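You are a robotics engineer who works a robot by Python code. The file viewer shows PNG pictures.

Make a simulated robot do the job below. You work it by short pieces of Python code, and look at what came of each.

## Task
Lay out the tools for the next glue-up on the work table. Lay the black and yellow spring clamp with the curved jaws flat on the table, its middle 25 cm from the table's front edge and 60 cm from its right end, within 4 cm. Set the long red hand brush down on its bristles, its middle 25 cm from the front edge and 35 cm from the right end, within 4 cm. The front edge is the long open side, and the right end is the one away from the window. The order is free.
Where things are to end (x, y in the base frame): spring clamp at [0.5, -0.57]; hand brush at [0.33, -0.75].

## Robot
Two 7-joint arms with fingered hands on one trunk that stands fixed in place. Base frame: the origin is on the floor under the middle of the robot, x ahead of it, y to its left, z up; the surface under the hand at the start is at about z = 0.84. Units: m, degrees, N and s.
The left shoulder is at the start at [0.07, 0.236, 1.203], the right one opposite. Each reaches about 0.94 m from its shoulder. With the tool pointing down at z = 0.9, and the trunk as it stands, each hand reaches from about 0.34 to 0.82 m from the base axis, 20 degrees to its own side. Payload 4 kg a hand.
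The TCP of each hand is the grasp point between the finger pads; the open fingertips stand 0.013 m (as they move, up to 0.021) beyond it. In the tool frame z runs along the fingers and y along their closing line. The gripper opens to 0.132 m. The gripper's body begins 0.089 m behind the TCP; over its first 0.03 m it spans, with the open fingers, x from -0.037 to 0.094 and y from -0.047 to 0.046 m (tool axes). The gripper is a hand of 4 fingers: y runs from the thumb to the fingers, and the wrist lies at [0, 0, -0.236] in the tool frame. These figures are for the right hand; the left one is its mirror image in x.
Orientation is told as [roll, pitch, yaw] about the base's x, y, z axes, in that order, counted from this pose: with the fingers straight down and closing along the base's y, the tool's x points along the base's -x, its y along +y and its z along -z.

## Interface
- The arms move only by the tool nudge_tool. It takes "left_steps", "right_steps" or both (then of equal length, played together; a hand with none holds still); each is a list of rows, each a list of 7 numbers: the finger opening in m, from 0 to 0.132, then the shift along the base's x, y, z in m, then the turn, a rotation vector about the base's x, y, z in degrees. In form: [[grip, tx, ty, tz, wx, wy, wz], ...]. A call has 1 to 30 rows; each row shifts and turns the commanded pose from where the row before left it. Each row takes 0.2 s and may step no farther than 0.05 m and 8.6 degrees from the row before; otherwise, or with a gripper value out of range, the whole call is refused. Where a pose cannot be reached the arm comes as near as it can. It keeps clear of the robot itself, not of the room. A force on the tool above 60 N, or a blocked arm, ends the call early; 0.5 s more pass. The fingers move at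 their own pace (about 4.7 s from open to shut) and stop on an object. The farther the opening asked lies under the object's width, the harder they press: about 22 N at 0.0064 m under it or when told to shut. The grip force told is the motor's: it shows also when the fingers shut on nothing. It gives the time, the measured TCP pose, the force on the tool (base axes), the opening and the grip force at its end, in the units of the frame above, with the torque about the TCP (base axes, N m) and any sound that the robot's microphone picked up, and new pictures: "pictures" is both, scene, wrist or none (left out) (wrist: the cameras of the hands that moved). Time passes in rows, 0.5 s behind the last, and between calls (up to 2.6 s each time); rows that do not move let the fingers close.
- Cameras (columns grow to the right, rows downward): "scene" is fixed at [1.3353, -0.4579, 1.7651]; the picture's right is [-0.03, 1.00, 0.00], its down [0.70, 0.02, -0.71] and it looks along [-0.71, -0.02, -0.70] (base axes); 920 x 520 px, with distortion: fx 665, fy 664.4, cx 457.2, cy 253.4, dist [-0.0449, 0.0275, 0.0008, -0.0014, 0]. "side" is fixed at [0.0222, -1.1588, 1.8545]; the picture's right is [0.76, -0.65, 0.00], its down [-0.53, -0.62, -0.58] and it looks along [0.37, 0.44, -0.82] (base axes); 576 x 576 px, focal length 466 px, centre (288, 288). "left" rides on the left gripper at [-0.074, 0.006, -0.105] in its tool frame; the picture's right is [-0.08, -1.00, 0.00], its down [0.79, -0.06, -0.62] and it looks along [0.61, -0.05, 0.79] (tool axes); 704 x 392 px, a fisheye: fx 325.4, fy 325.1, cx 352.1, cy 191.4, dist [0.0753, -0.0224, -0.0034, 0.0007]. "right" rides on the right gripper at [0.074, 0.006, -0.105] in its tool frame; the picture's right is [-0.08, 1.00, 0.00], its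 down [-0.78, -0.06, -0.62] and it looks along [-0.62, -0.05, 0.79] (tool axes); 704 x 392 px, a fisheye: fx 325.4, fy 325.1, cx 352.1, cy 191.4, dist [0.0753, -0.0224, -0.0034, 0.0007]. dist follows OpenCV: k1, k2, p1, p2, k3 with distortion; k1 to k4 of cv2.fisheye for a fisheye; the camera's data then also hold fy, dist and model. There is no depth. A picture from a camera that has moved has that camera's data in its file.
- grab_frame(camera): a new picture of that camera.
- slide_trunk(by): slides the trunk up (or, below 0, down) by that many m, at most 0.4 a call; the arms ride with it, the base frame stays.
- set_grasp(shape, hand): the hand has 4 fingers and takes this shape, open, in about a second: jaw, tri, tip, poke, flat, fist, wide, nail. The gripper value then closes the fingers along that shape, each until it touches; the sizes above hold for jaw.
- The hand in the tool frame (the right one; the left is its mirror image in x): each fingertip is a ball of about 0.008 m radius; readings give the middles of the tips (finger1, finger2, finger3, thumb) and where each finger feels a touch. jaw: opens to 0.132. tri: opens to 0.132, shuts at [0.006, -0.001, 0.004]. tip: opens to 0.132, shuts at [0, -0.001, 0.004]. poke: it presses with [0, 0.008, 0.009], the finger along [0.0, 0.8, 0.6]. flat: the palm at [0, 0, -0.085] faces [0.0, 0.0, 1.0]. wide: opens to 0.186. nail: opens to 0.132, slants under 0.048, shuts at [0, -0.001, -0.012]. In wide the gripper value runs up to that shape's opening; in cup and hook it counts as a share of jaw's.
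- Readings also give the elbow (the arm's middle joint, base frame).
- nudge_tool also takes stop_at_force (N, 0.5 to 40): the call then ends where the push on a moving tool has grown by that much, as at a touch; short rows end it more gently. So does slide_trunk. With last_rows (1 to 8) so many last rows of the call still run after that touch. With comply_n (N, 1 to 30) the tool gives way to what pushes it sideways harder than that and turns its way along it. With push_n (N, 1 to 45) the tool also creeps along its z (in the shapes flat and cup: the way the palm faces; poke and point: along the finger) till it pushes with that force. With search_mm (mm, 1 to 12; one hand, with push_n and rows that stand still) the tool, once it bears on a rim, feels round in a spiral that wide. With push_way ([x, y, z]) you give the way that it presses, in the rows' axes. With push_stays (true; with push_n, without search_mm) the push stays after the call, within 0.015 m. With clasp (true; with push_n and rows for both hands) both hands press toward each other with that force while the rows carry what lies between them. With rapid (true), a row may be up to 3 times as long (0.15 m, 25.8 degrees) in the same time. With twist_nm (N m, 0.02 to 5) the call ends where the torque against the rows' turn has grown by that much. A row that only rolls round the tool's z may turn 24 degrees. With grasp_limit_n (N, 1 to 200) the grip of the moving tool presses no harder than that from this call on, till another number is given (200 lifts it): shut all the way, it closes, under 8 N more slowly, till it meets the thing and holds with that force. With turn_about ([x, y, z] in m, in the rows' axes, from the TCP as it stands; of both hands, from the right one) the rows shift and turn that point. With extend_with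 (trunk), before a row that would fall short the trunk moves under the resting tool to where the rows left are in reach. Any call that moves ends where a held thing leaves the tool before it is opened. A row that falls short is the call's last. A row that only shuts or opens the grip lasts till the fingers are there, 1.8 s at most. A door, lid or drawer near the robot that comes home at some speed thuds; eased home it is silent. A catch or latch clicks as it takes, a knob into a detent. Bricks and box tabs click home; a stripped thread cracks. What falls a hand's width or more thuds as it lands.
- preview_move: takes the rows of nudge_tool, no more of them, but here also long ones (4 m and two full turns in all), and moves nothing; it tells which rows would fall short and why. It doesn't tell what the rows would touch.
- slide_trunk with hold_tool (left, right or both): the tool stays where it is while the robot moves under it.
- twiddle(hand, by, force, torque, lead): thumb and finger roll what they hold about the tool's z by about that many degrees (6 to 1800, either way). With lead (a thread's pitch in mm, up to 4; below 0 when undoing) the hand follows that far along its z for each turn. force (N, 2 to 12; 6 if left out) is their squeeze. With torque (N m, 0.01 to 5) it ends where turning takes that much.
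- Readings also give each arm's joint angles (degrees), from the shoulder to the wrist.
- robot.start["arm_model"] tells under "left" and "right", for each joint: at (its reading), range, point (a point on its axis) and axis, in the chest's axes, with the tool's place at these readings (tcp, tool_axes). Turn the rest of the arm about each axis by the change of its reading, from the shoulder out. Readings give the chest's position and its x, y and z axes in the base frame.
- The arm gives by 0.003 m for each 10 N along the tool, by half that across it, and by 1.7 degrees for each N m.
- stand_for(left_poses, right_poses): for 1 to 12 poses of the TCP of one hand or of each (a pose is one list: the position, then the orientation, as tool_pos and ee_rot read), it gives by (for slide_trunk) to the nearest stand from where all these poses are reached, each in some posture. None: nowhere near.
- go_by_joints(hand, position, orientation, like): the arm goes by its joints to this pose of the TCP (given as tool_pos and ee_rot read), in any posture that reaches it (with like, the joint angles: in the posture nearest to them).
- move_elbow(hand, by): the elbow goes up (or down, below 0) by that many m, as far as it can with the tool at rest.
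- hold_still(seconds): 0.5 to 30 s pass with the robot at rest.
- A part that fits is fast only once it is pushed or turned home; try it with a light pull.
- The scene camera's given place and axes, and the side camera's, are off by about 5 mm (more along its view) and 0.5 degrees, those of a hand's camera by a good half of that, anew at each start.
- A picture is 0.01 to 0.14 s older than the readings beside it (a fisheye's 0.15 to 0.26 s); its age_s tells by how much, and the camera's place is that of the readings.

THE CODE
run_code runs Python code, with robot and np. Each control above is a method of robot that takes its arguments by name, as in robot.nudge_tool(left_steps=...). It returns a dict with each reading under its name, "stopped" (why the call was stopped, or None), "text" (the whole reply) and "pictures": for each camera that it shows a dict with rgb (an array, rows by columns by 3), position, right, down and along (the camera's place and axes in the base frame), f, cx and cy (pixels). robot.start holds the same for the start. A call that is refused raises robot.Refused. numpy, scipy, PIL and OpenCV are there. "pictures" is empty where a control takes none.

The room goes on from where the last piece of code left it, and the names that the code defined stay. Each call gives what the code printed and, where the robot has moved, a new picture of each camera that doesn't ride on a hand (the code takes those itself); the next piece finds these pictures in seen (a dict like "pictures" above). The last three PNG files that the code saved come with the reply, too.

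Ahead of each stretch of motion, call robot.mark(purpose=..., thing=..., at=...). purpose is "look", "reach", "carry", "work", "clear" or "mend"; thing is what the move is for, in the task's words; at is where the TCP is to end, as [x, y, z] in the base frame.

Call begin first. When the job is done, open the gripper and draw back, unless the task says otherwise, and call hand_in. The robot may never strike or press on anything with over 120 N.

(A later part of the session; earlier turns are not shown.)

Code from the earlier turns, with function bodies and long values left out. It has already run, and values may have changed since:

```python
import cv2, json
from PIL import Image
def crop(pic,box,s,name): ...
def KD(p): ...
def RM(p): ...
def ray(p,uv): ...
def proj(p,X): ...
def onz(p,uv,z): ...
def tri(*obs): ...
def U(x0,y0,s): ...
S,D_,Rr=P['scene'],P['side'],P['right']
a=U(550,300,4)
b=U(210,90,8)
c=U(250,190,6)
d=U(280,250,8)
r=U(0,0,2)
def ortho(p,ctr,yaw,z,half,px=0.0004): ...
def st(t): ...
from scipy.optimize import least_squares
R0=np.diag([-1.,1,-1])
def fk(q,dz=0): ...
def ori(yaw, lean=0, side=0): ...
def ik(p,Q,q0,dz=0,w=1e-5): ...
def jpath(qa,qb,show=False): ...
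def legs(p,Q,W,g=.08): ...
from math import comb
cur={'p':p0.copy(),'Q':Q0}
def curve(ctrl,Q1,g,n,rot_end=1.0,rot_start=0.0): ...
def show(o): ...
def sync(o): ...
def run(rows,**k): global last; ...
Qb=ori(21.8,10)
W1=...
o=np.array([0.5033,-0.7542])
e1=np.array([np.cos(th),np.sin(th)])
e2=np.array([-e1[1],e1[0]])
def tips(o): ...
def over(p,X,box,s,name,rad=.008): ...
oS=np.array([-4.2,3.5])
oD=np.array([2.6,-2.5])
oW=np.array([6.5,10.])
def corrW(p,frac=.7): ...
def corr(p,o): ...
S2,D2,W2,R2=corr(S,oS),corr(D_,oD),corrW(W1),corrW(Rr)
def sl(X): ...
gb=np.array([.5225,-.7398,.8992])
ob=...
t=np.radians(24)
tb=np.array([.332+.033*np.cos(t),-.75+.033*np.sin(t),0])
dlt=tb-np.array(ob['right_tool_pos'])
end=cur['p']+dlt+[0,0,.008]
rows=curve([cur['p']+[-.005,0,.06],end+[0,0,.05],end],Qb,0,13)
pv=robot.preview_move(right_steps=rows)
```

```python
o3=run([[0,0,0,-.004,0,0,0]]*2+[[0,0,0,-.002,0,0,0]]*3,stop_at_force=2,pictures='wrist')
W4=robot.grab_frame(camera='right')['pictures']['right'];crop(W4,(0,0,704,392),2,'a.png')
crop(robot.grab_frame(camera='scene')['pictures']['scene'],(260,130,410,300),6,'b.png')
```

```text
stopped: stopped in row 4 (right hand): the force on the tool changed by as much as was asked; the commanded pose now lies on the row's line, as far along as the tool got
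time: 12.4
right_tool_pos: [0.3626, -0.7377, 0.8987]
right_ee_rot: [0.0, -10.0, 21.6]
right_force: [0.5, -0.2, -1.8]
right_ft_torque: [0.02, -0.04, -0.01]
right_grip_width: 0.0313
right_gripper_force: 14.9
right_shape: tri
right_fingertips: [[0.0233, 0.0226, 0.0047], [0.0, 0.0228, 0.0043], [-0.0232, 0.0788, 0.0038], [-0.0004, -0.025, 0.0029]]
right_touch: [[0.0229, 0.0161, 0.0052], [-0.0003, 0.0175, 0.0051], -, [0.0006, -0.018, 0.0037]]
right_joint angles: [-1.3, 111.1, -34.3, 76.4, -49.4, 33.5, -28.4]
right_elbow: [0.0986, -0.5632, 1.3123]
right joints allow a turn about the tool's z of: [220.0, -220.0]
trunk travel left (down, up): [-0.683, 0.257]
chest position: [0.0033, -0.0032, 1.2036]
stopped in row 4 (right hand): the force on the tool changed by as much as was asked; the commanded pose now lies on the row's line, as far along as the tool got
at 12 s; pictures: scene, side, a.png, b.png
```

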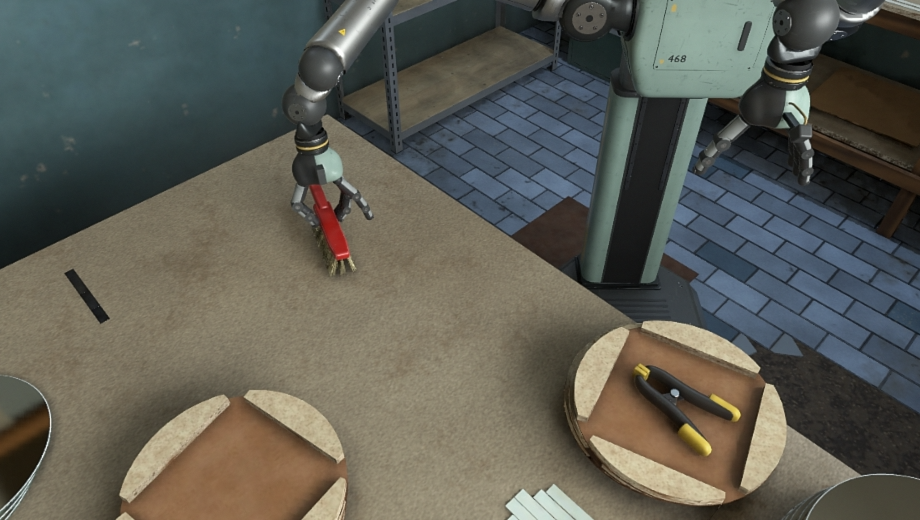

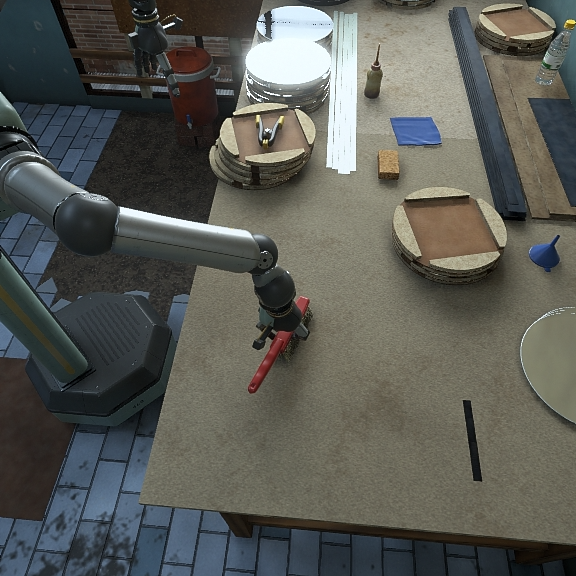

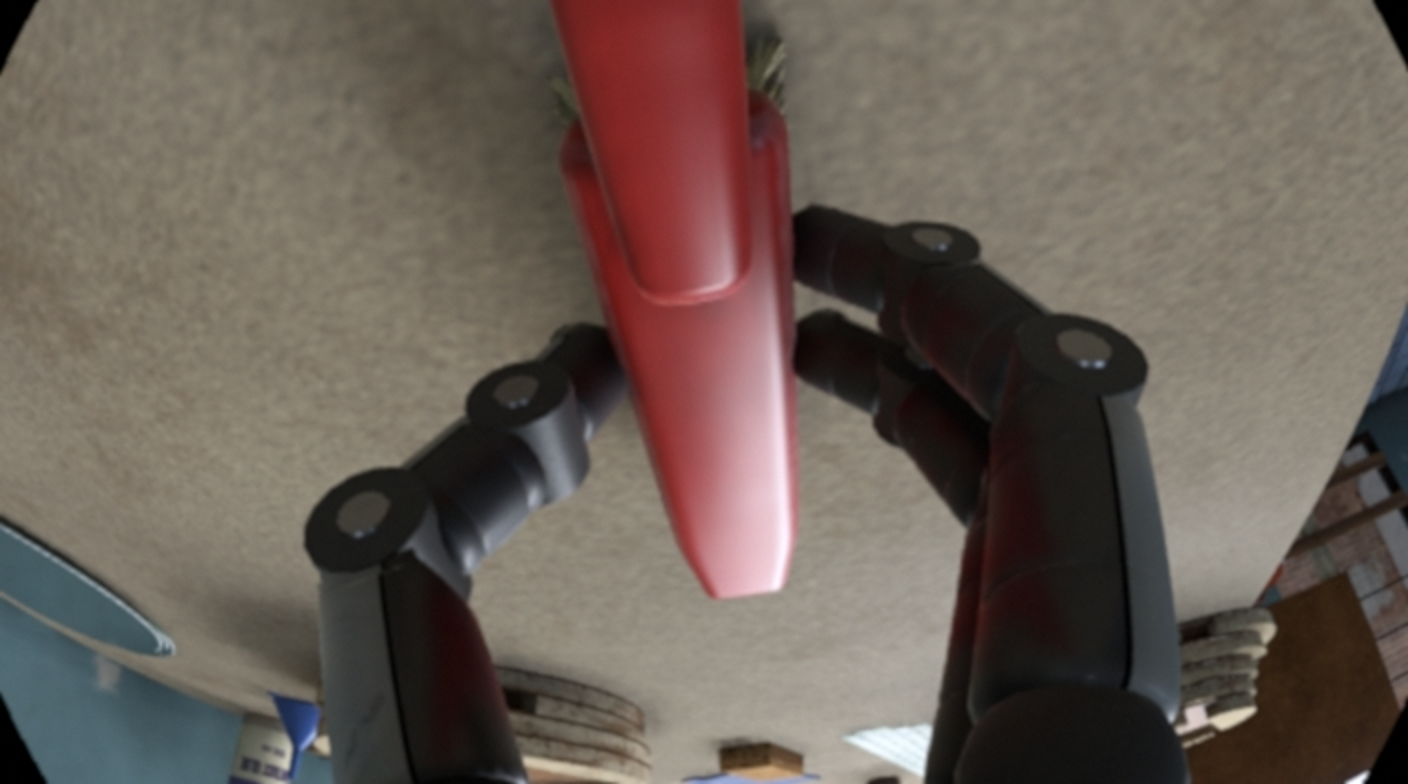

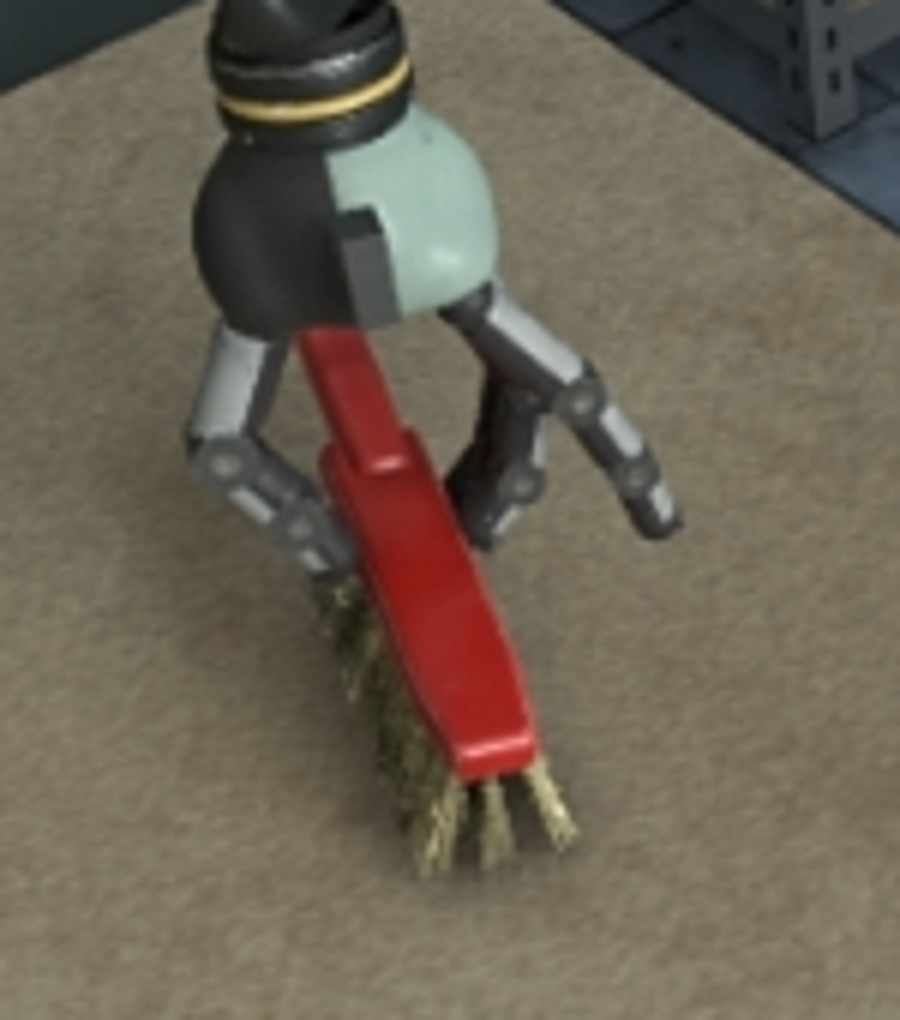

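```python
np.set_printoptions(precision=3)
qn=np.array(last['right_joint angles']);print(fk(qn)[0],last['right_tool_pos'])
def ik1(p,Q,q0,j1):
    Rt=Q.as_matrix()@R0
    def f(y):
        x,R,_=fk(np.r_[j1,y]);return np.r_[x-p,.2*cv2.Rodrigues(R@Rt.T)[0].ravel()]
    s=least_squares(f,q0[1:],x_scale=50);return np.r_[j1,s.x],np.linalg.norm(s.fun)
for pr,Qr in [([.35,-.74,.98],ori(22,10)),([.37,-.70,1.0],ori(25,15))]:
    q=qn.copy();print(pr)
    for j1 in range(0,131,15):
        q,e=ik1(np.array(pr),Qr,q,j1);print(q.round(),round(e,4),fk(q)[2][3])
qr,e=ik(np.array([.36,-.73,.99]),ori(22,12),qn);print('retreat',qr)
for pm,Qm in [([.42,-.65,1.02],ori(27,15)),([.48,-.57,1.03],ori(30,17)),([.56,-.46,1.04],ori(35,20))]:
    for j1 in (70,90,110):
        q,e=ik1(np.array(pm),Qm,np.array([j1,80,-j1-20,80,-70,20,-40.]),j1);print(pm,q.round(),round(e,4),jpath(qr,q))
# rows only?
for wp,Qw in [([.35,-.74,.99],ori(22,10)),([.34,-.70,1.0],ori(25,20)),([.36,-.62,1.0],ori(25,20)),([.38,-.60,.97],ori(20,30))]:
    W=[([.352,-.74,.96],Qb),(wp,Qw),([.755,-.175,1.0],ori(45,20)),([.776,-.152,.935],ori(45,20))]
    print(wp,st(robot.preview_move(right_steps=legs(cur['p'],cur['Q'],W))['text'])[:130])
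```

```text
[ 0.359 -0.735  0.902] [0.3626, -0.7377, 0.8987]
[0.35, -0.74, 0.98]
[  0. 120. -37.  77. -49.  43. -28.] 0.0 [ 0.095 -0.545  1.363]
[ 15. 104. -21.  66. -83.  22. -48.] 0.0 [ 0.079 -0.576  1.281]
[ 30.  95. -19.  60. -96.   6. -53.] 0.0 [ 0.087 -0.583  1.234]
[ 45.  92. -28.  59. -99.   1. -54.] 0.0 [ 0.091 -0.583  1.222]
[  60.   91.  -42.   58. -100.   -1.  -54.] 0.0 [ 0.093 -0.583  1.218]
[  75.   91.  -56.   58. -101.   -2.  -54.] 0.0 [ 0.093 -0.584  1.216]
[  90.   91.  -70.   58. -101.   -2.  -54.] 0.0 [ 0.094 -0.584  1.214]
[ 105.   91.  -85.   57. -101.   -3.  -54.] 0.0 [ 0.094 -0.584  1.213]
[ 120.   91.  -99.   57. -102.   -3.  -54.] 0.0 [ 0.095 -0.584  1.212]
[0.37, -0.7, 1.0]
[  0. 129. -45.  87. -27.  47. -14.] 0.0 [ 0.092 -0.518  1.407]
[ 15. 116. -34.  82. -63.  36. -34.] 0.0 [ 0.06  -0.557  1.34 ]
[ 30. 104. -30.  76. -83.  23. -44.] 0.0 [ 0.057 -0.576  1.279]
[ 45.  99. -35.  73. -92.  14. -47.] 0.0 [ 0.063 -0.582  1.247]
[ 60.  96. -45.  71. -96.   9. -48.] 0.0 [ 0.068 -0.583  1.231]
[ 75.  95. -56.  70. -98.   6. -49.] 0.0 [ 0.071 -0.584  1.221]
[  90.   94.  -69.   69. -100.    4.  -49.] 0.0 [ 0.074 -0.584  1.215]
[ 105.   94.  -82.   69. -101.    2.  -49.] 0.0 [ 0.077 -0.584  1.21 ]
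[ 120.   94.  -95.   68. -102.    1.  -49.] 0.0 [ 0.079 -0.584  1.205]
retreat [  5.39  117.431 -33.407  76.603 -57.646  39.711 -31.743]
[0.42, -0.65, 1.02] [  70.   88.  -44.   74. -103.    2.  -40.] 0.0 (np.float64(0.023), np.float64(0.976), np.float64(1.02))
[0.42, -0.65, 1.02] [  90.   88.  -66.   74. -102.    3.  -40.] 0.0 (np.float64(0.036), np.float64(0.964), np.float64(1.02))
[0.42, -0.65, 1.02] [ 110.   89.  -86.   74. -101.    4.  -40.] 0.0 (np.float64(0.054), np.float64(0.948), np.float64(1.02))
[0.48, -0.57, 1.03] [  70.   80.  -40.   81. -105.    0.  -29.] 0.0 (np.float64(0.046), np.float64(0.96), np.float64(1.03))
[0.48, -0.57, 1.03] [  90.   82.  -65.   83. -100.    5.  -29.] 0.0 (np.float64(0.06), np.float64(0.947), np.float64(1.03))
[0.48, -0.57, 1.03] [110.  83. -89.  84. -96.   8. -28.] 0.0 (np.float64(0.078), np.float64(0.932), np.float64(1.03))
[0.56, -0.46, 1.04] [  70.   62.  -31.   81. -111.   -9.  -19.] 0.0 (np.float64(0.08), np.float64(0.931), np.float64(1.04))
[0.56, -0.46, 1.04] [ 90.  70. -64.  85. -96.   4. -19.] 0.0 (np.float64(0.09), np.float64(0.92), np.float64(1.04))
[0.56, -0.46, 1.04] [110.  71. -92.  88. -88.  12. -17.] 0.0 (np.float64(0.109), np.float64(0.905), np.float64(1.04))
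[0.35, -0.74, 0.99] right hand would fall short: row 3, 4 (row 3: joint 1, 2 at its end (1 is at the shoulder); short by 0.077 m and 3.0 degrees; anot
[0.34, -0.7, 1.0] right hand would fall short: row 3, 4 (row 3: joint 1, 2 at its end (1 is at the shoulder); short by 0.07 m and 2.0 degrees; anoth
[0.36, -0.62, 1.0] right hand would fall short: row 3, 4 (row 3: joint 1, 2 at its end (1 is at the shoulder); short by 0.069 m and 3.0 degrees; anot
[0.38, -0.6, 0.97] every row is in reach
at 12 s; pictures: scene, side
```

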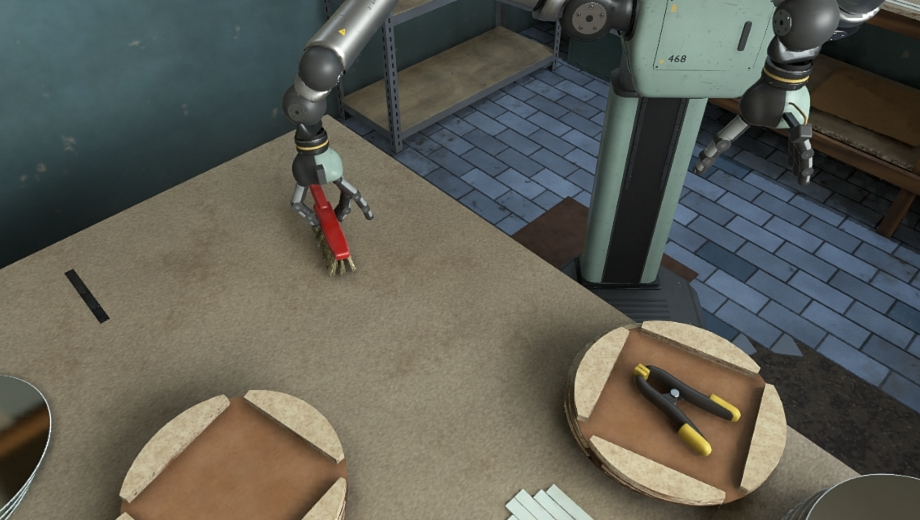

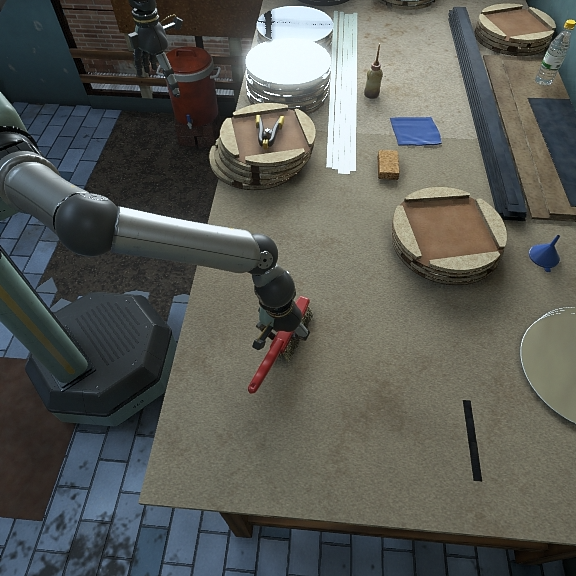

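```python
from scipy.interpolate import PchipInterpolator
def bez(C,n):
    C=np.array(C,float);m=len(C)-1
    tt=np.linspace(0,1,400);B=sum(comb(m,k)*(tt**k*(1-tt)**(m-k))[:,None]*C[k] for k in range(m+1))
    L=np.r_[0,np.cumsum(np.linalg.norm(np.diff(B,axis=0),axis=1))]
    v=np.minimum(1,np.minimum(np.arange(n)+.7,n-.3-np.arange(n))/4);s=np.r_[0,np.cumsum(v)]/v.sum()
    return s,np.stack([np.interp(s*L[-1],L,B[:,k]) for k in range(3)],1)
up=np.array([.353,-.741,.958]);prc=np.array([.760,-.172,.99]);gc=np.array([.778,-.153,.933])
def toclamp(c1,lm,ym,lc=20,n=21):
    s,X=bez([up,c1,[.69,-.25,1.05],prc],n)
    le=PchipInterpolator([0,.2,1],[13,lm,lc])(s);ya=PchipInterpolator([0,.25,.9,1],[21.6,ym,45.5,45.5])(s)
    return [(X[i],ori(ya[i],le[i])) for i in range(1,n+1)]
for c1 in ([.36,-.55,.96],[.32,-.52,.95],[.32,-.52,.92]):
    for lm,ym in ((20,24),(25,24),(30,22),(34,22)):
        W=[(up,ori(21.6,13))]+toclamp(c1,lm,ym)+[(gc,ori(45.5,20)),(prc,ori(45.5,20)),([.5,-.57,.92],ori(24,20)),([.5,-.57,.855],ori(24,20))]
        print(c1,lm,ym,st(robot.preview_move(right_steps=legs(cur['p'],cur['Q'],W))['text'])[:150])
```

```text
[0.36, -0.55, 0.96] 20 24 right hand would fall short: row 19, 20, 21, 22, 23, 24, 25 (row 19: joint 1, 2 at its end (1 is at the shoulder); short by 0.027 m and 0.0 degrees; a
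[0.36, -0.55, 0.96] 25 24 every row is in reach
[0.36, -0.55, 0.96] 30 22 every row is in reach
[0.36, -0.55, 0.96] 34 22 every row is in reach
[0.32, -0.52, 0.95] 20 24 every row is in reach
[0.32, -0.52, 0.95] 25 24 every row is in reach
[0.32, -0.52, 0.95] 30 22 every row is in reach
[0.32, -0.52, 0.95] 34 22 every row is in reach
[0.32, -0.52, 0.92] 20 24 every row is in reach
[0.32, -0.52, 0.92] 25 24 every row is in reach
[0.32, -0.52, 0.92] 30 22 every row is in reach
[0.32, -0.52, 0.92] 34 22 every row is in reach
at 12 s; pictures: scene, side
```

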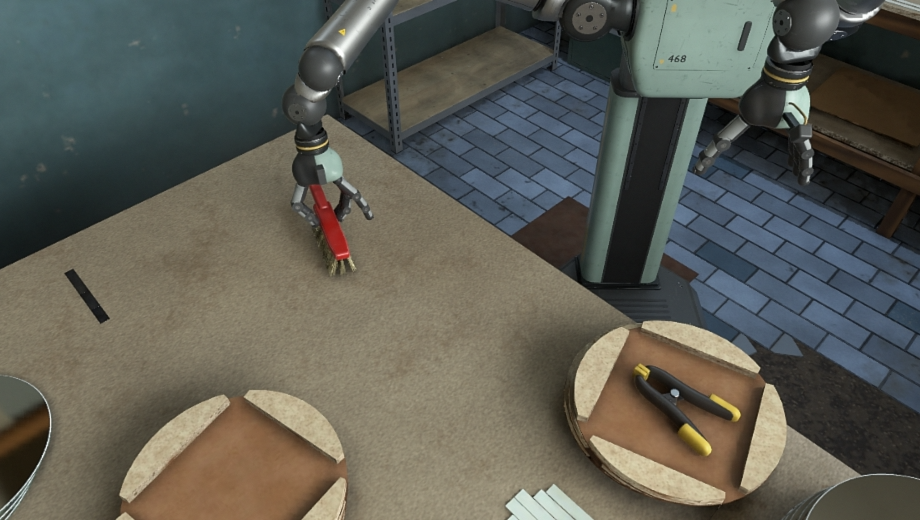

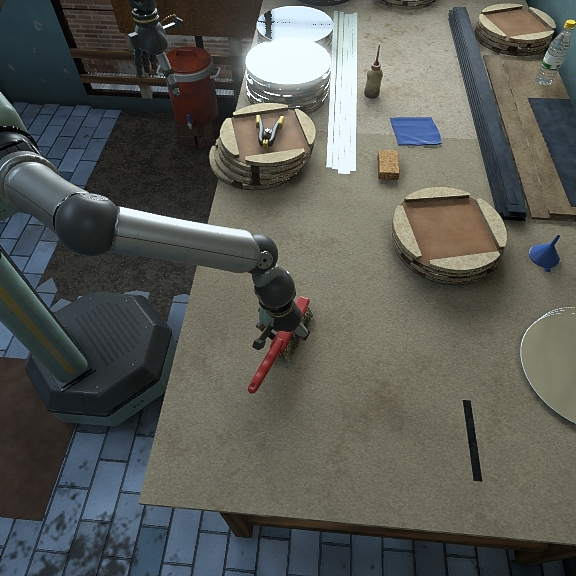

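```python
robot.mark(purpose='clear',thing='long red hand brush',at=up.tolist())
rows=[[.056,0,0,0,0,0,0]]+curve([up],ori(21.6,13),.08,5)
o4=run(rows,pictures='wrist')
W5=robot.grab_frame(camera='right')['pictures']['right'];crop(W5,(0,0,704,392),2,'a.png')
```

```text
stopped: None
time: 15.1
right_tool_pos: [0.3516, -0.7389, 0.9568]
right_ee_rot: [0.1, -12.9, 21.5]
right_force: [-1.1, -0.3, -0.1]
right_ft_torque: [-0.01, 0.0, 0.0]
right_grip_width: 0.0797
right_gripper_force: 0.0
right_shape: tri
right_fingertips: [[0.0226, 0.0486, 0.0046], [0.0006, 0.0486, 0.0048], [-0.0229, 0.1019, -0.0112], [-0.0005, -0.0496, 0.0023]]
right_joint angles: [7.6, 116.4, -40.4, 77.8, -50.5, 39.1, -29.5]
right_elbow: [0.0779, -0.5572, 1.3422]
right joints allow a turn about the tool's z of: [220.0, -220.0]
trunk travel left (down, up): [-0.683, 0.257]
chest position: [0.003, -0.003, 1.2036]
at 15 s; pictures: scene, side, a.png
```

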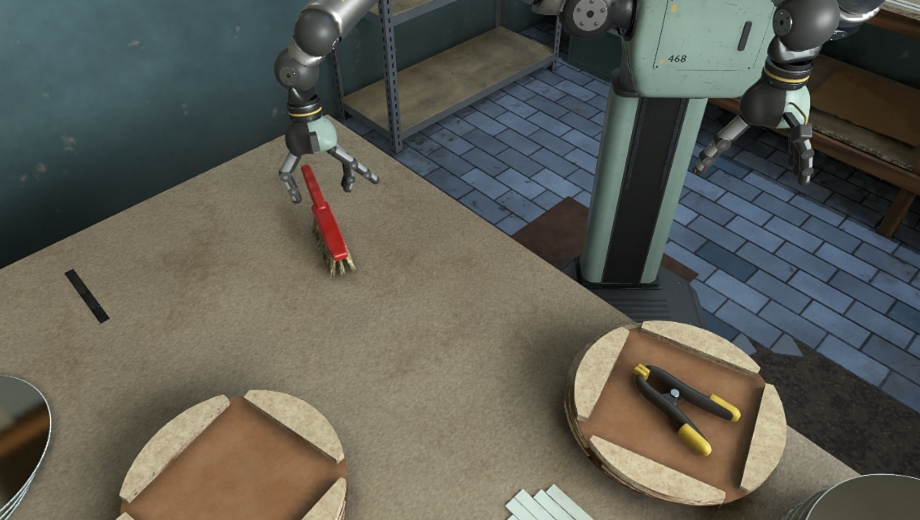

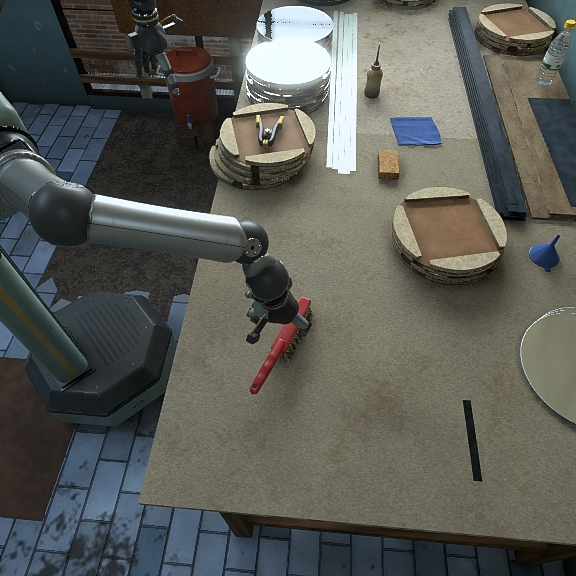

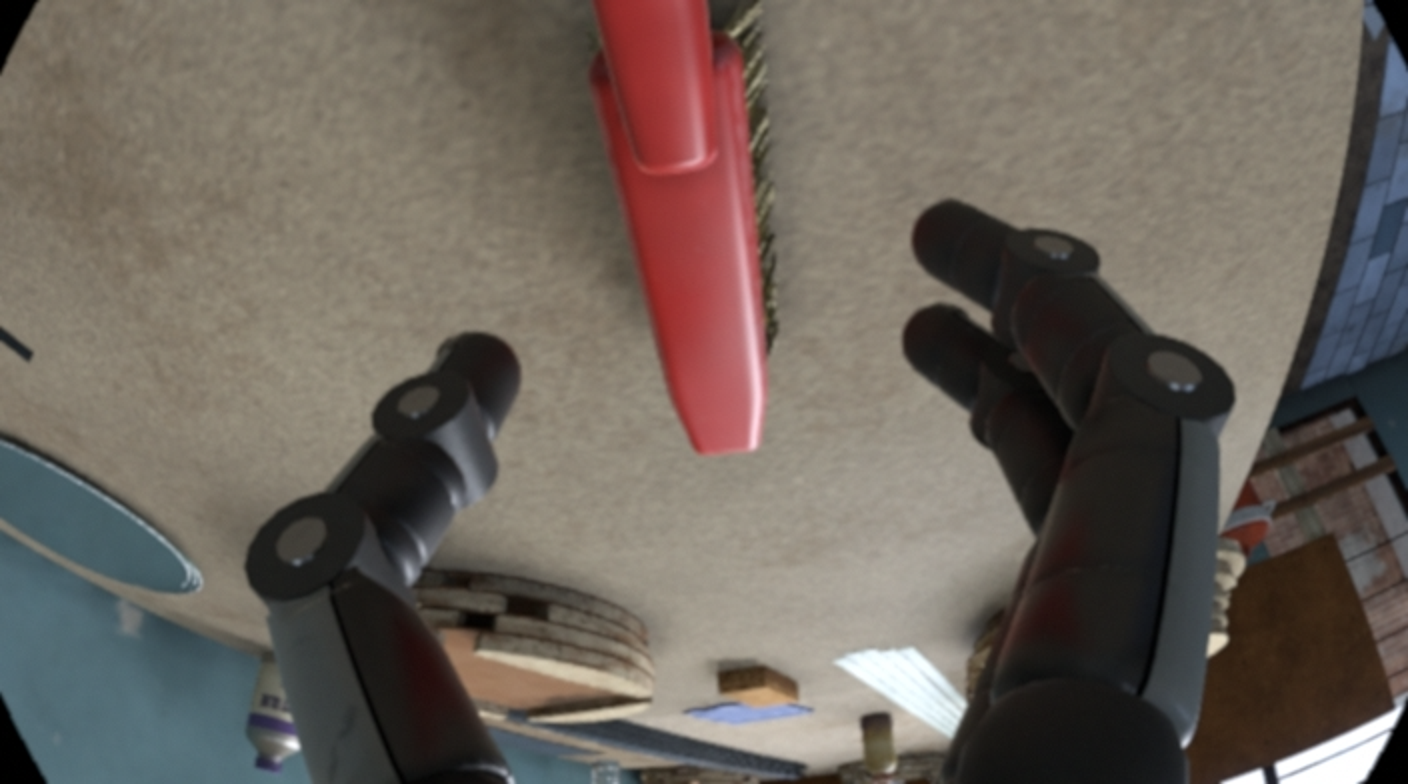

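```python
Wc=toclamp([.34,-.535,.96],26,23,n=22)
rows=legs(cur['p'],cur['Q'],Wc,.08)
A_=np.array(rows);print(np.linalg.norm(A_[:,1:4],axis=1).max(),np.linalg.norm(A_[:,4:],axis=1).max(),min(w[0][2] for w in Wc))
pv=robot.preview_move(right_steps=legs(cur['p'],cur['Q'],Wc+[(gc,ori(45.5,20))]));print(pv['text'])
if 'every row is in reach' in pv['text']:
    robot.mark(purpose='reach',thing='black and yellow spring clamp',at=gc.tolist())
    o5=run(rows,pictures='wrist')
    W6=robot.grab_frame(camera='right')['pictures']['right'];crop(W6,(0,0,704,392),2,'a.png')
    S6=robot.grab_frame(camera='scene')['pictures']['scene'];D6=robot.grab_frame(camera='side')['pictures']['side']
    T=tips(last);print(T)
    over(S6,T,(600,270,770,470),5,'b.png');over(D6,T,(215,70,325,180),9,'c.png')
```

```text
0.03922788030634411 3.975670500015472 0.95809859550473
every row is in reach
right fingertips at the last pose, as now bent (base frame): [[0.73, -0.133, 0.92], [0.745, -0.118, 0.927], [0.719, -0.069, 0.95], [0.814, -0.186, 0.929]]
stopped: None
time: 21.3
right_tool_pos: [0.7586, -0.1717, 0.989]
right_ee_rot: [-0.2, -20.1, 45.3]
right_force: [-0.7, -0.3, 0.1]
right_ft_torque: [0.0, -0.01, 0.03]
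right_grip_width: 0.0798
right_gripper_force: 0.1
right_shape: tri
right_fingertips: [[0.0226, 0.0486, 0.0046], [0.0006, 0.0486, 0.0048], [-0.0228, 0.1016, -0.0117], [-0.0005, -0.0496, 0.0023]]
right_joint angles: [101.9, 19.7, -101.2, 47.2, -72.2, 18.6, -13.6]
right_elbow: [0.4017, -0.3248, 1.2679]
right joints allow a turn about the tool's z of: [200.0, -190.0]
trunk travel left (down, up): [-0.683, 0.257]
chest position: [0.0057, -0.0011, 1.2026]
[[ 0.71  -0.151  0.977]
 [ 0.725 -0.137  0.984]
 [ 0.699 -0.088  1.007]
 [ 0.795 -0.206  0.987]]
at 21 s; pictures: scene, side, a.png, b.png, c.png
```

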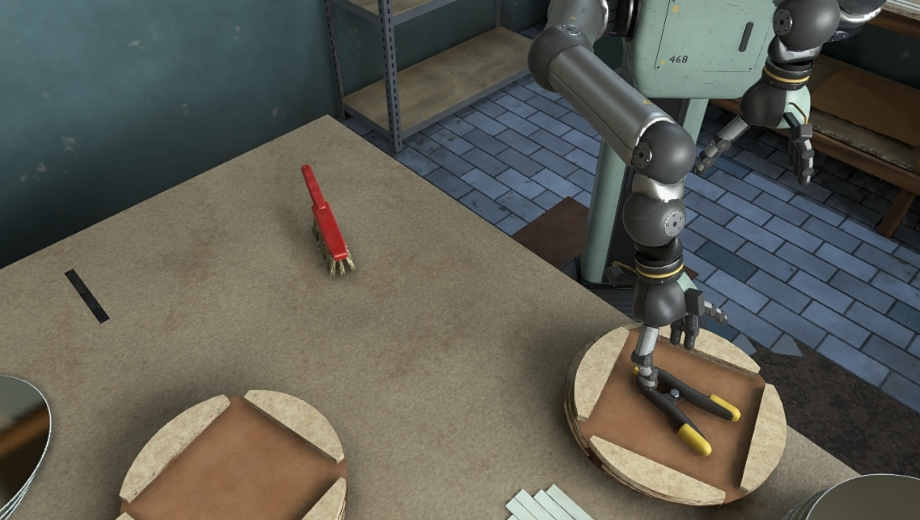

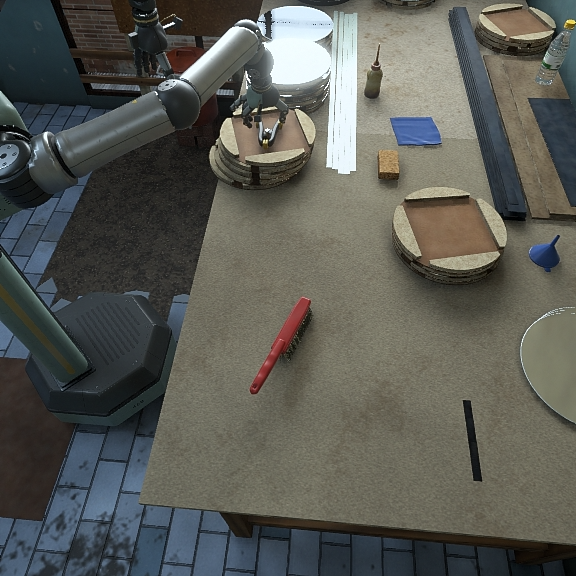

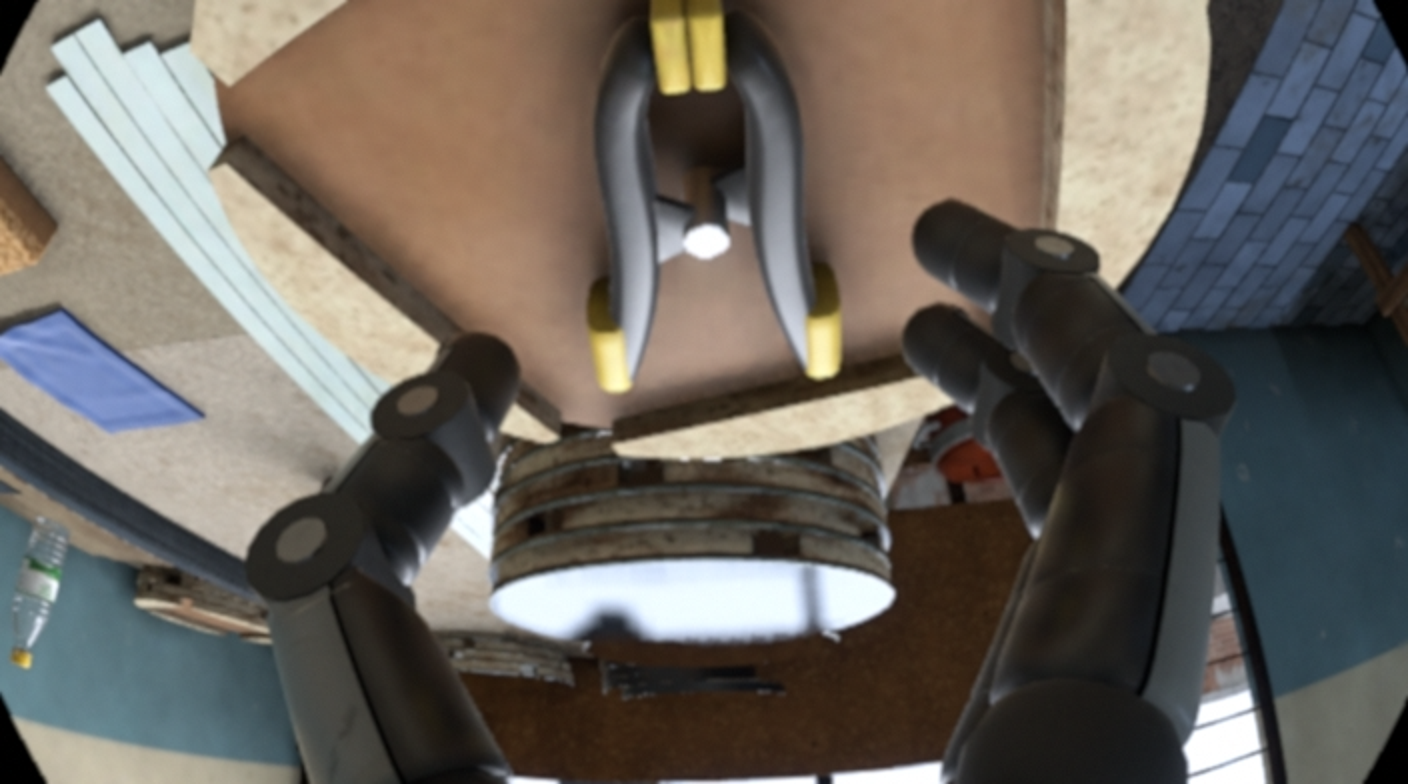

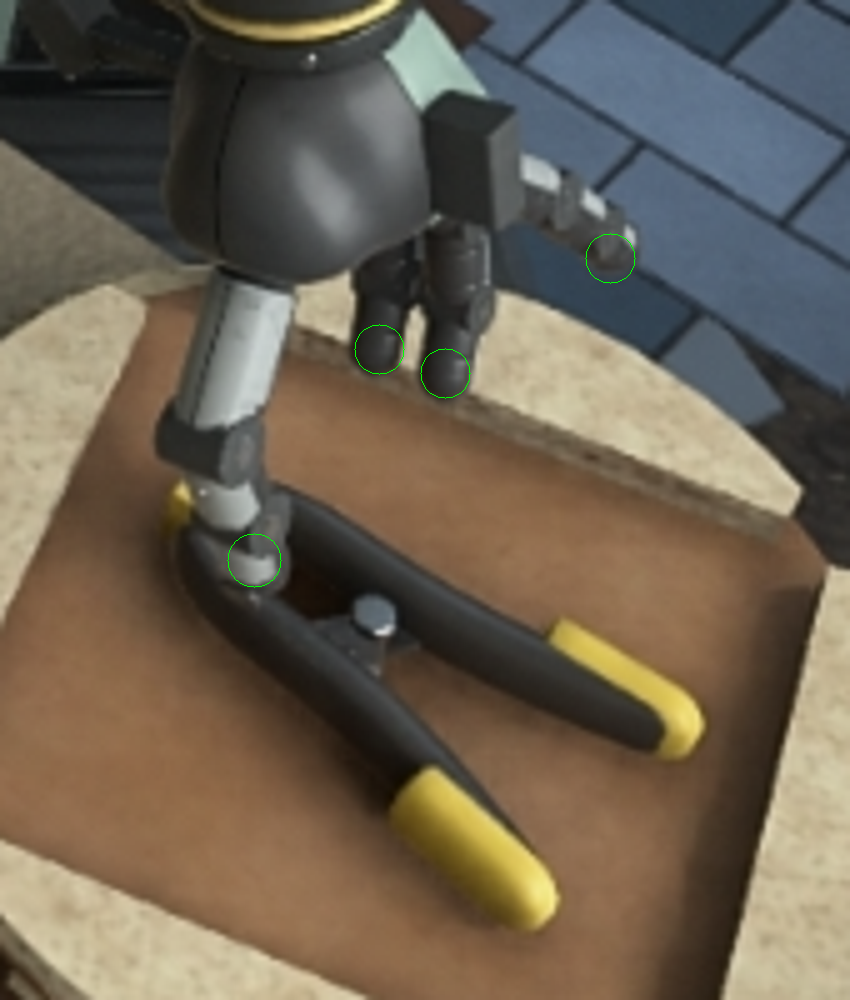

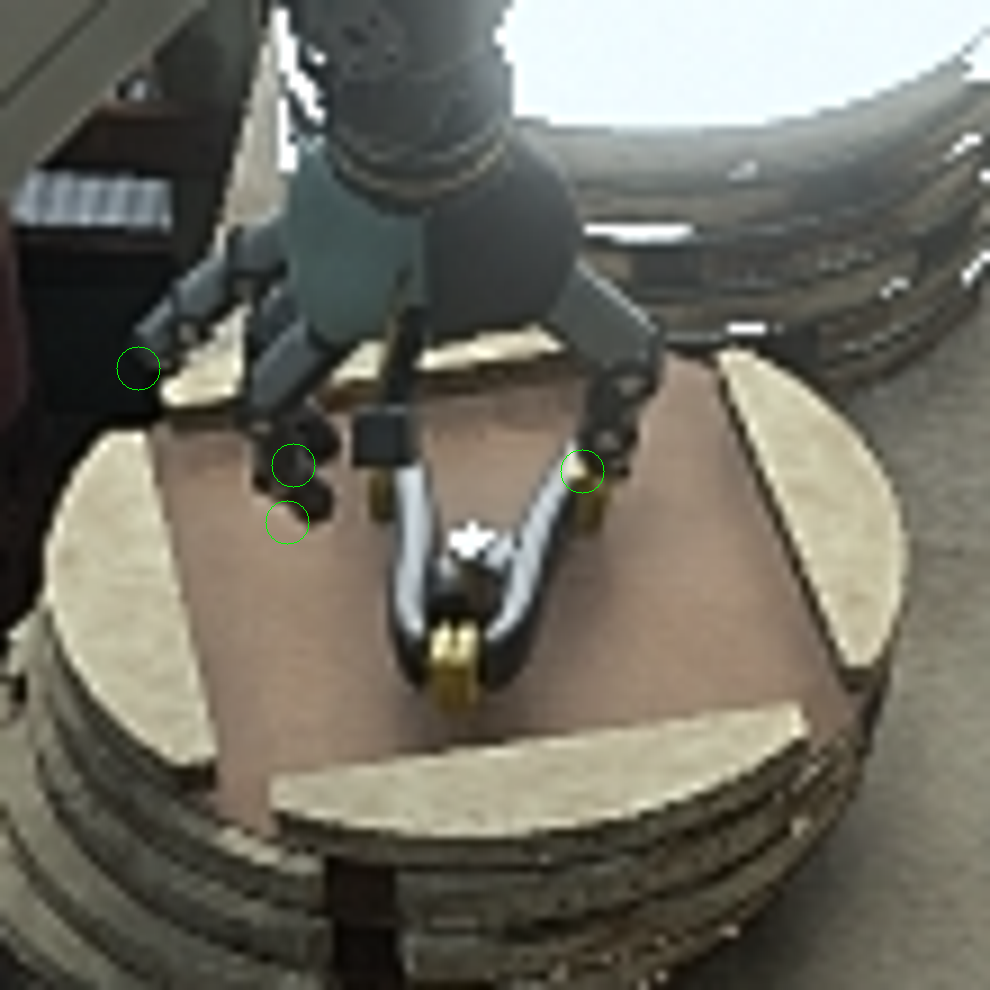

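```python
np.set_printoptions(precision=4)
S3,D3,W7=corr(S,[.2,-.2]),corr(D_,[2.3,-2.4]),corrW(W6)
X,e=tri((S3,a(498,371)),(D3,b(459,320)),(W7,r(706,240)));print('pivot',X,e,tri((S3,a(498,371)),(W7,r(706,240))))
o=X[:2].copy();th=np.radians(45.5);e1=np.array([np.cos(th),np.sin(th)]);e2=np.array([-e1[1],e1[0]])
for n,obs in [('h1',((S3,a(752,452)),(D3,b(383,205)),(W7,r(823,374)))),('h2',((S3,a(636,592)),(D3,b(577,211)),(W7,r(616,386)))),('jaw in',((S3,a(390,297)),(W7,r(692,88)))),
 ('segtop',((S3,a(153,469)),(D3,b(750,466)),(W7,r(230,86)))),('segtop',((S3,a(176,540)),(W7,r(226,165)))),('segtop',((S3,a(762,745)),(D3,b(624,135)),(W7,r(612,441)))),('segtop',((S3,a(701,770)),(W7,r(559,434))))]:
    X,e=tri(*obs);print(n,sl(X),e)
def zbelow(p,X,uv):
    zs=np.linspace(X[2]-.04,X[2],401);u=proj(p,np.c_[np.full(401,X[0]),np.full(401,X[1]),zs]);k=np.linalg.norm(u-uv,axis=1).argmin();return zs[k],np.linalg.norm(u[k]-uv)
print(zbelow(W7,tri((S3,a(176,540)),(W7,r(226,165)))[0],r(243,138)),zbelow(W7,tri((S3,a(762,745)),(W7,r(612,441)))[0],r(613,419)))
for uv in [(595,130),(803,125),(606,215),(806,205),(610,260),(810,250)]: print(uv,sl(onz(W7,r(*uv),.925)))
crop(W6,(270,0,450,230),5,'a.png')
Image.fromarray(np.hstack([ortho(W7,o,45.5,.925,.12),ortho(S3,o,45.5,.925,.12)])).save('b.png')
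```

```text
pivot [ 0.7755 -0.157   0.9328] [0.0007, 0.0009, 0.0014] (array([ 0.7759, -0.1574,  0.9329]), [0.001, 0.001])
h1 (array([ 0.805 , -0.0698,  0.9262]), np.float64(0.0829), np.float64(0.0402)) [0.0023, 0.001, 0.0027]
h2 (array([ 0.8621, -0.1259,  0.9268]), np.float64(0.0829), np.float64(-0.0399)) [0.0025, 0.0011, 0.0032]
jaw in (array([ 0.7424, -0.1911,  0.9311]), np.float64(-0.0475), np.float64(-0.0003)) [0.0006, 0.0006]
segtop (array([ 0.8134, -0.2873,  0.9219]), np.float64(-0.0663), np.float64(-0.1183)) [0.001, 0.0001, 0.0009]
segtop (array([ 0.8423, -0.2824,  0.9223]), np.float64(-0.0426), np.float64(-0.1355)) [0.0013, 0.0013]
segtop (array([ 0.9146, -0.0931,  0.9205]), np.float64(0.1431), np.float64(-0.0544)) [0.002, 0.0017, 0.0037]
segtop (array([ 0.9242, -0.117 ,  0.92  ]), np.float64(0.1328), np.float64(-0.0779)) [0.0031, 0.0031]
(np.float64(0.9096703720425967), np.float64(2.3258425680075705)) (np.float64(0.9058417681851136), np.float64(2.5585128182197447))
(595, 130) (array([ 0.7696, -0.2001,  0.925 ]), np.float64(-0.0349), np.float64(-0.0259))
(803, 125) (array([ 0.7354, -0.1618,  0.925 ]), np.float64(-0.0315), np.float64(0.0253))
(606, 215) (array([ 0.7918, -0.1815,  0.925 ]), np.float64(-0.006), np.float64(-0.0287))
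(806, 205) (array([ 0.7532, -0.1412,  0.925 ]), np.float64(-0.0044), np.float64(0.027))
(610, 260) (array([ 0.8064, -0.1701,  0.925 ]), np.float64(0.0123), np.float64(-0.0311))
(810, 250) (array([ 0.7646, -0.1268,  0.925 ]), np.float64(0.0139), np.float64(0.0289))
at 21 s; pictures: a.png, b.png
```

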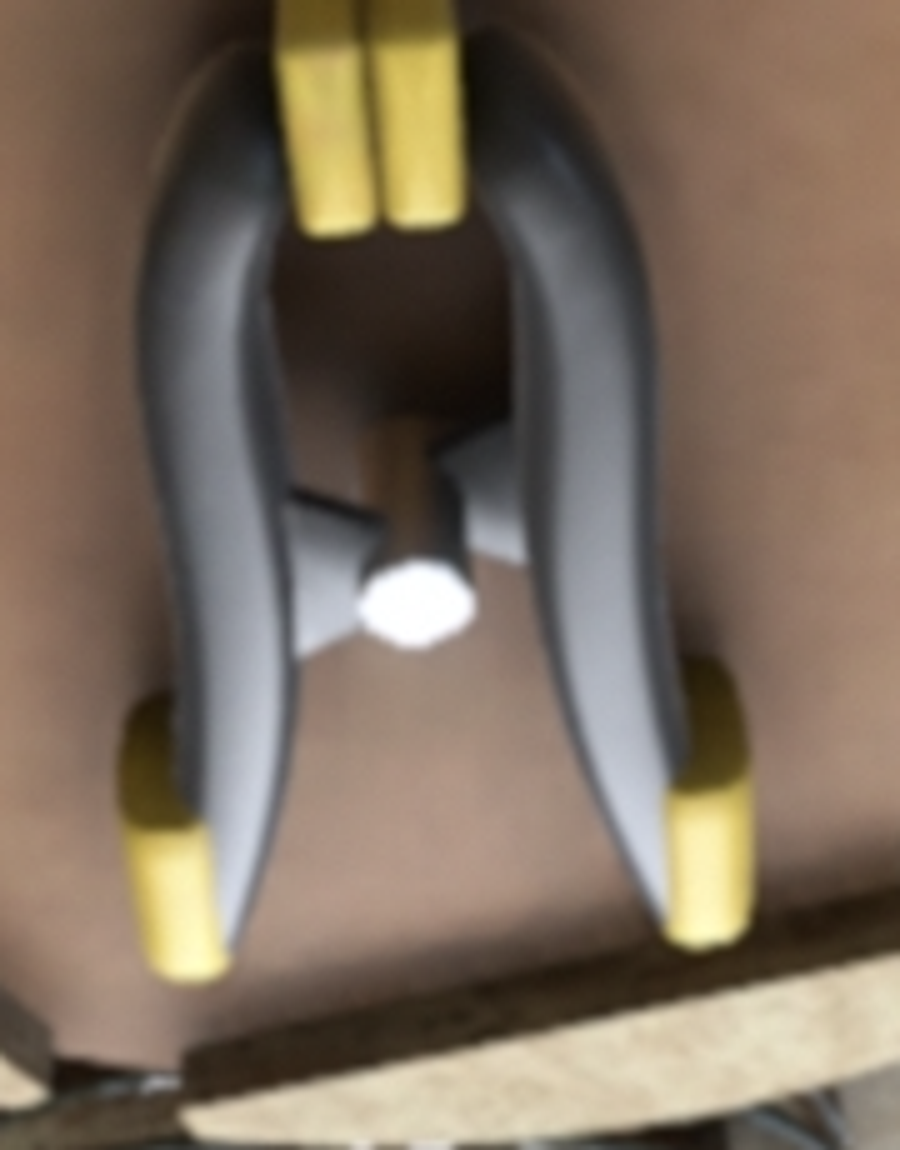

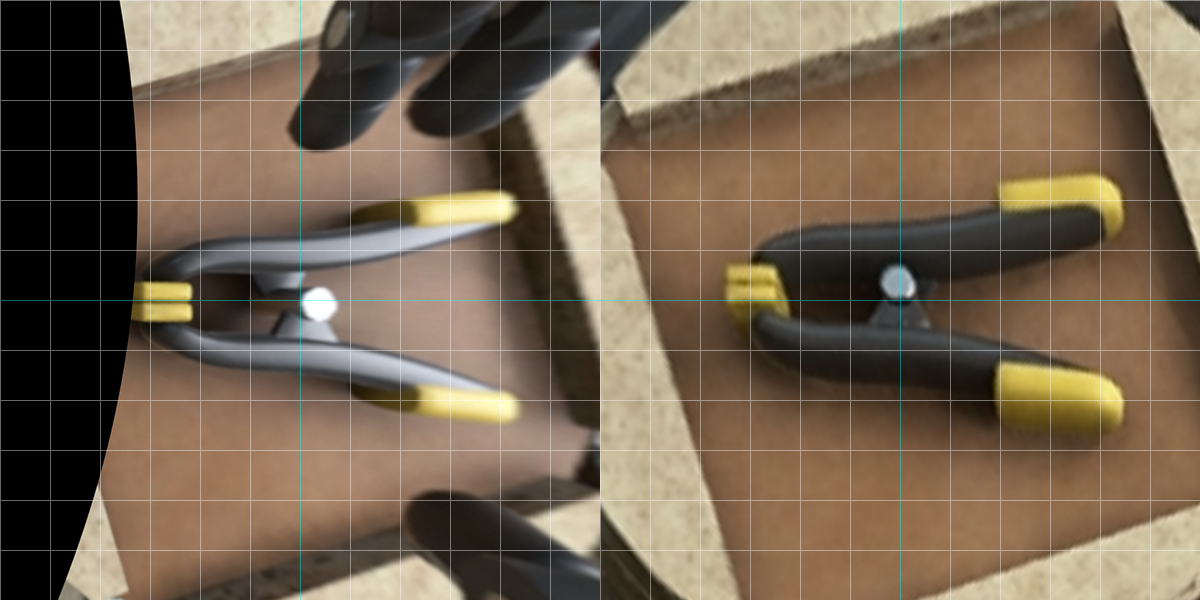

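```python
gc=np.array([.7755,-.1578,.9272]);Qc=ori(45.5,16.5,2)
rows=curve([[.771,-.162,.955],gc],Qc,.07,6)
ex=legs(gc,Qc,[(gc+[-.004,-.004,.03],Qc),(gc+[-.03,-.04,.065],Qc),([.5,-.575,.93],ori(24,16.5,2)),([.495,-.575,.86],ori(24,16.5,2))])
pv=robot.preview_move(right_steps=rows+ex);print(pv['text'])
if 'every row is in reach' in pv['text']:
    robot.mark(purpose='reach',thing='black and yellow spring clamp',at=gc.tolist())
    o6=run(rows,pictures='wrist');print(tips(last))
    W8=robot.grab_frame(camera='right')['pictures']['right'];crop(W8,(0,0,704,392),2,'a.png')
    crop(robot.grab_frame(camera='scene')['pictures']['scene'],(600,290,770,470),5,'b.png')
```

```text
every row is in reach
right fingertips at the last pose, as now bent (base frame): [[0.456, -0.54, 0.849], [0.476, -0.531, 0.856], [0.47, -0.475, 0.881], [0.516, -0.619, 0.855]]
stopped: None
time: 23.0
right_tool_pos: [0.7809, -0.1625, 0.9383]
right_ee_rot: [0.3, -16.8, 45.7]
right_force: [0.4, -8.4, 17.6]
right_ft_torque: [-0.59, -0.54, -0.25]
right_grip_width: 0.0725
right_gripper_force: 0.1
right_shape: tri
right_fingertips: [[0.0231, 0.0428, 0.0049], [0.0, 0.0439, 0.005], [-0.0231, 0.1024, -0.012], [0.0002, -0.0479, 0.0029]]
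right_touch: [-, -, -, [0.0011, -0.0453, 0.0091]]
right_joint angles: [96.9, 2.5, -121.4, 19.7, -67.2, 38.6, -18.4]
right_elbow: [0.4152, -0.2244, 1.2309]
right joints allow a turn about the tool's z of: [190.0, -190.0]
trunk travel left (down, up): [-0.683, 0.257]
chest position: [0.0016, -0.0018, 1.2038]
[[ 0.7357 -0.1474  0.9271]
 [ 0.7504 -0.1308  0.9337]
 [ 0.7206 -0.0778  0.957 ]
 [ 0.8157 -0.1954  0.9352]]
at 23 s; pictures: scene, side, a.png, b.png
```

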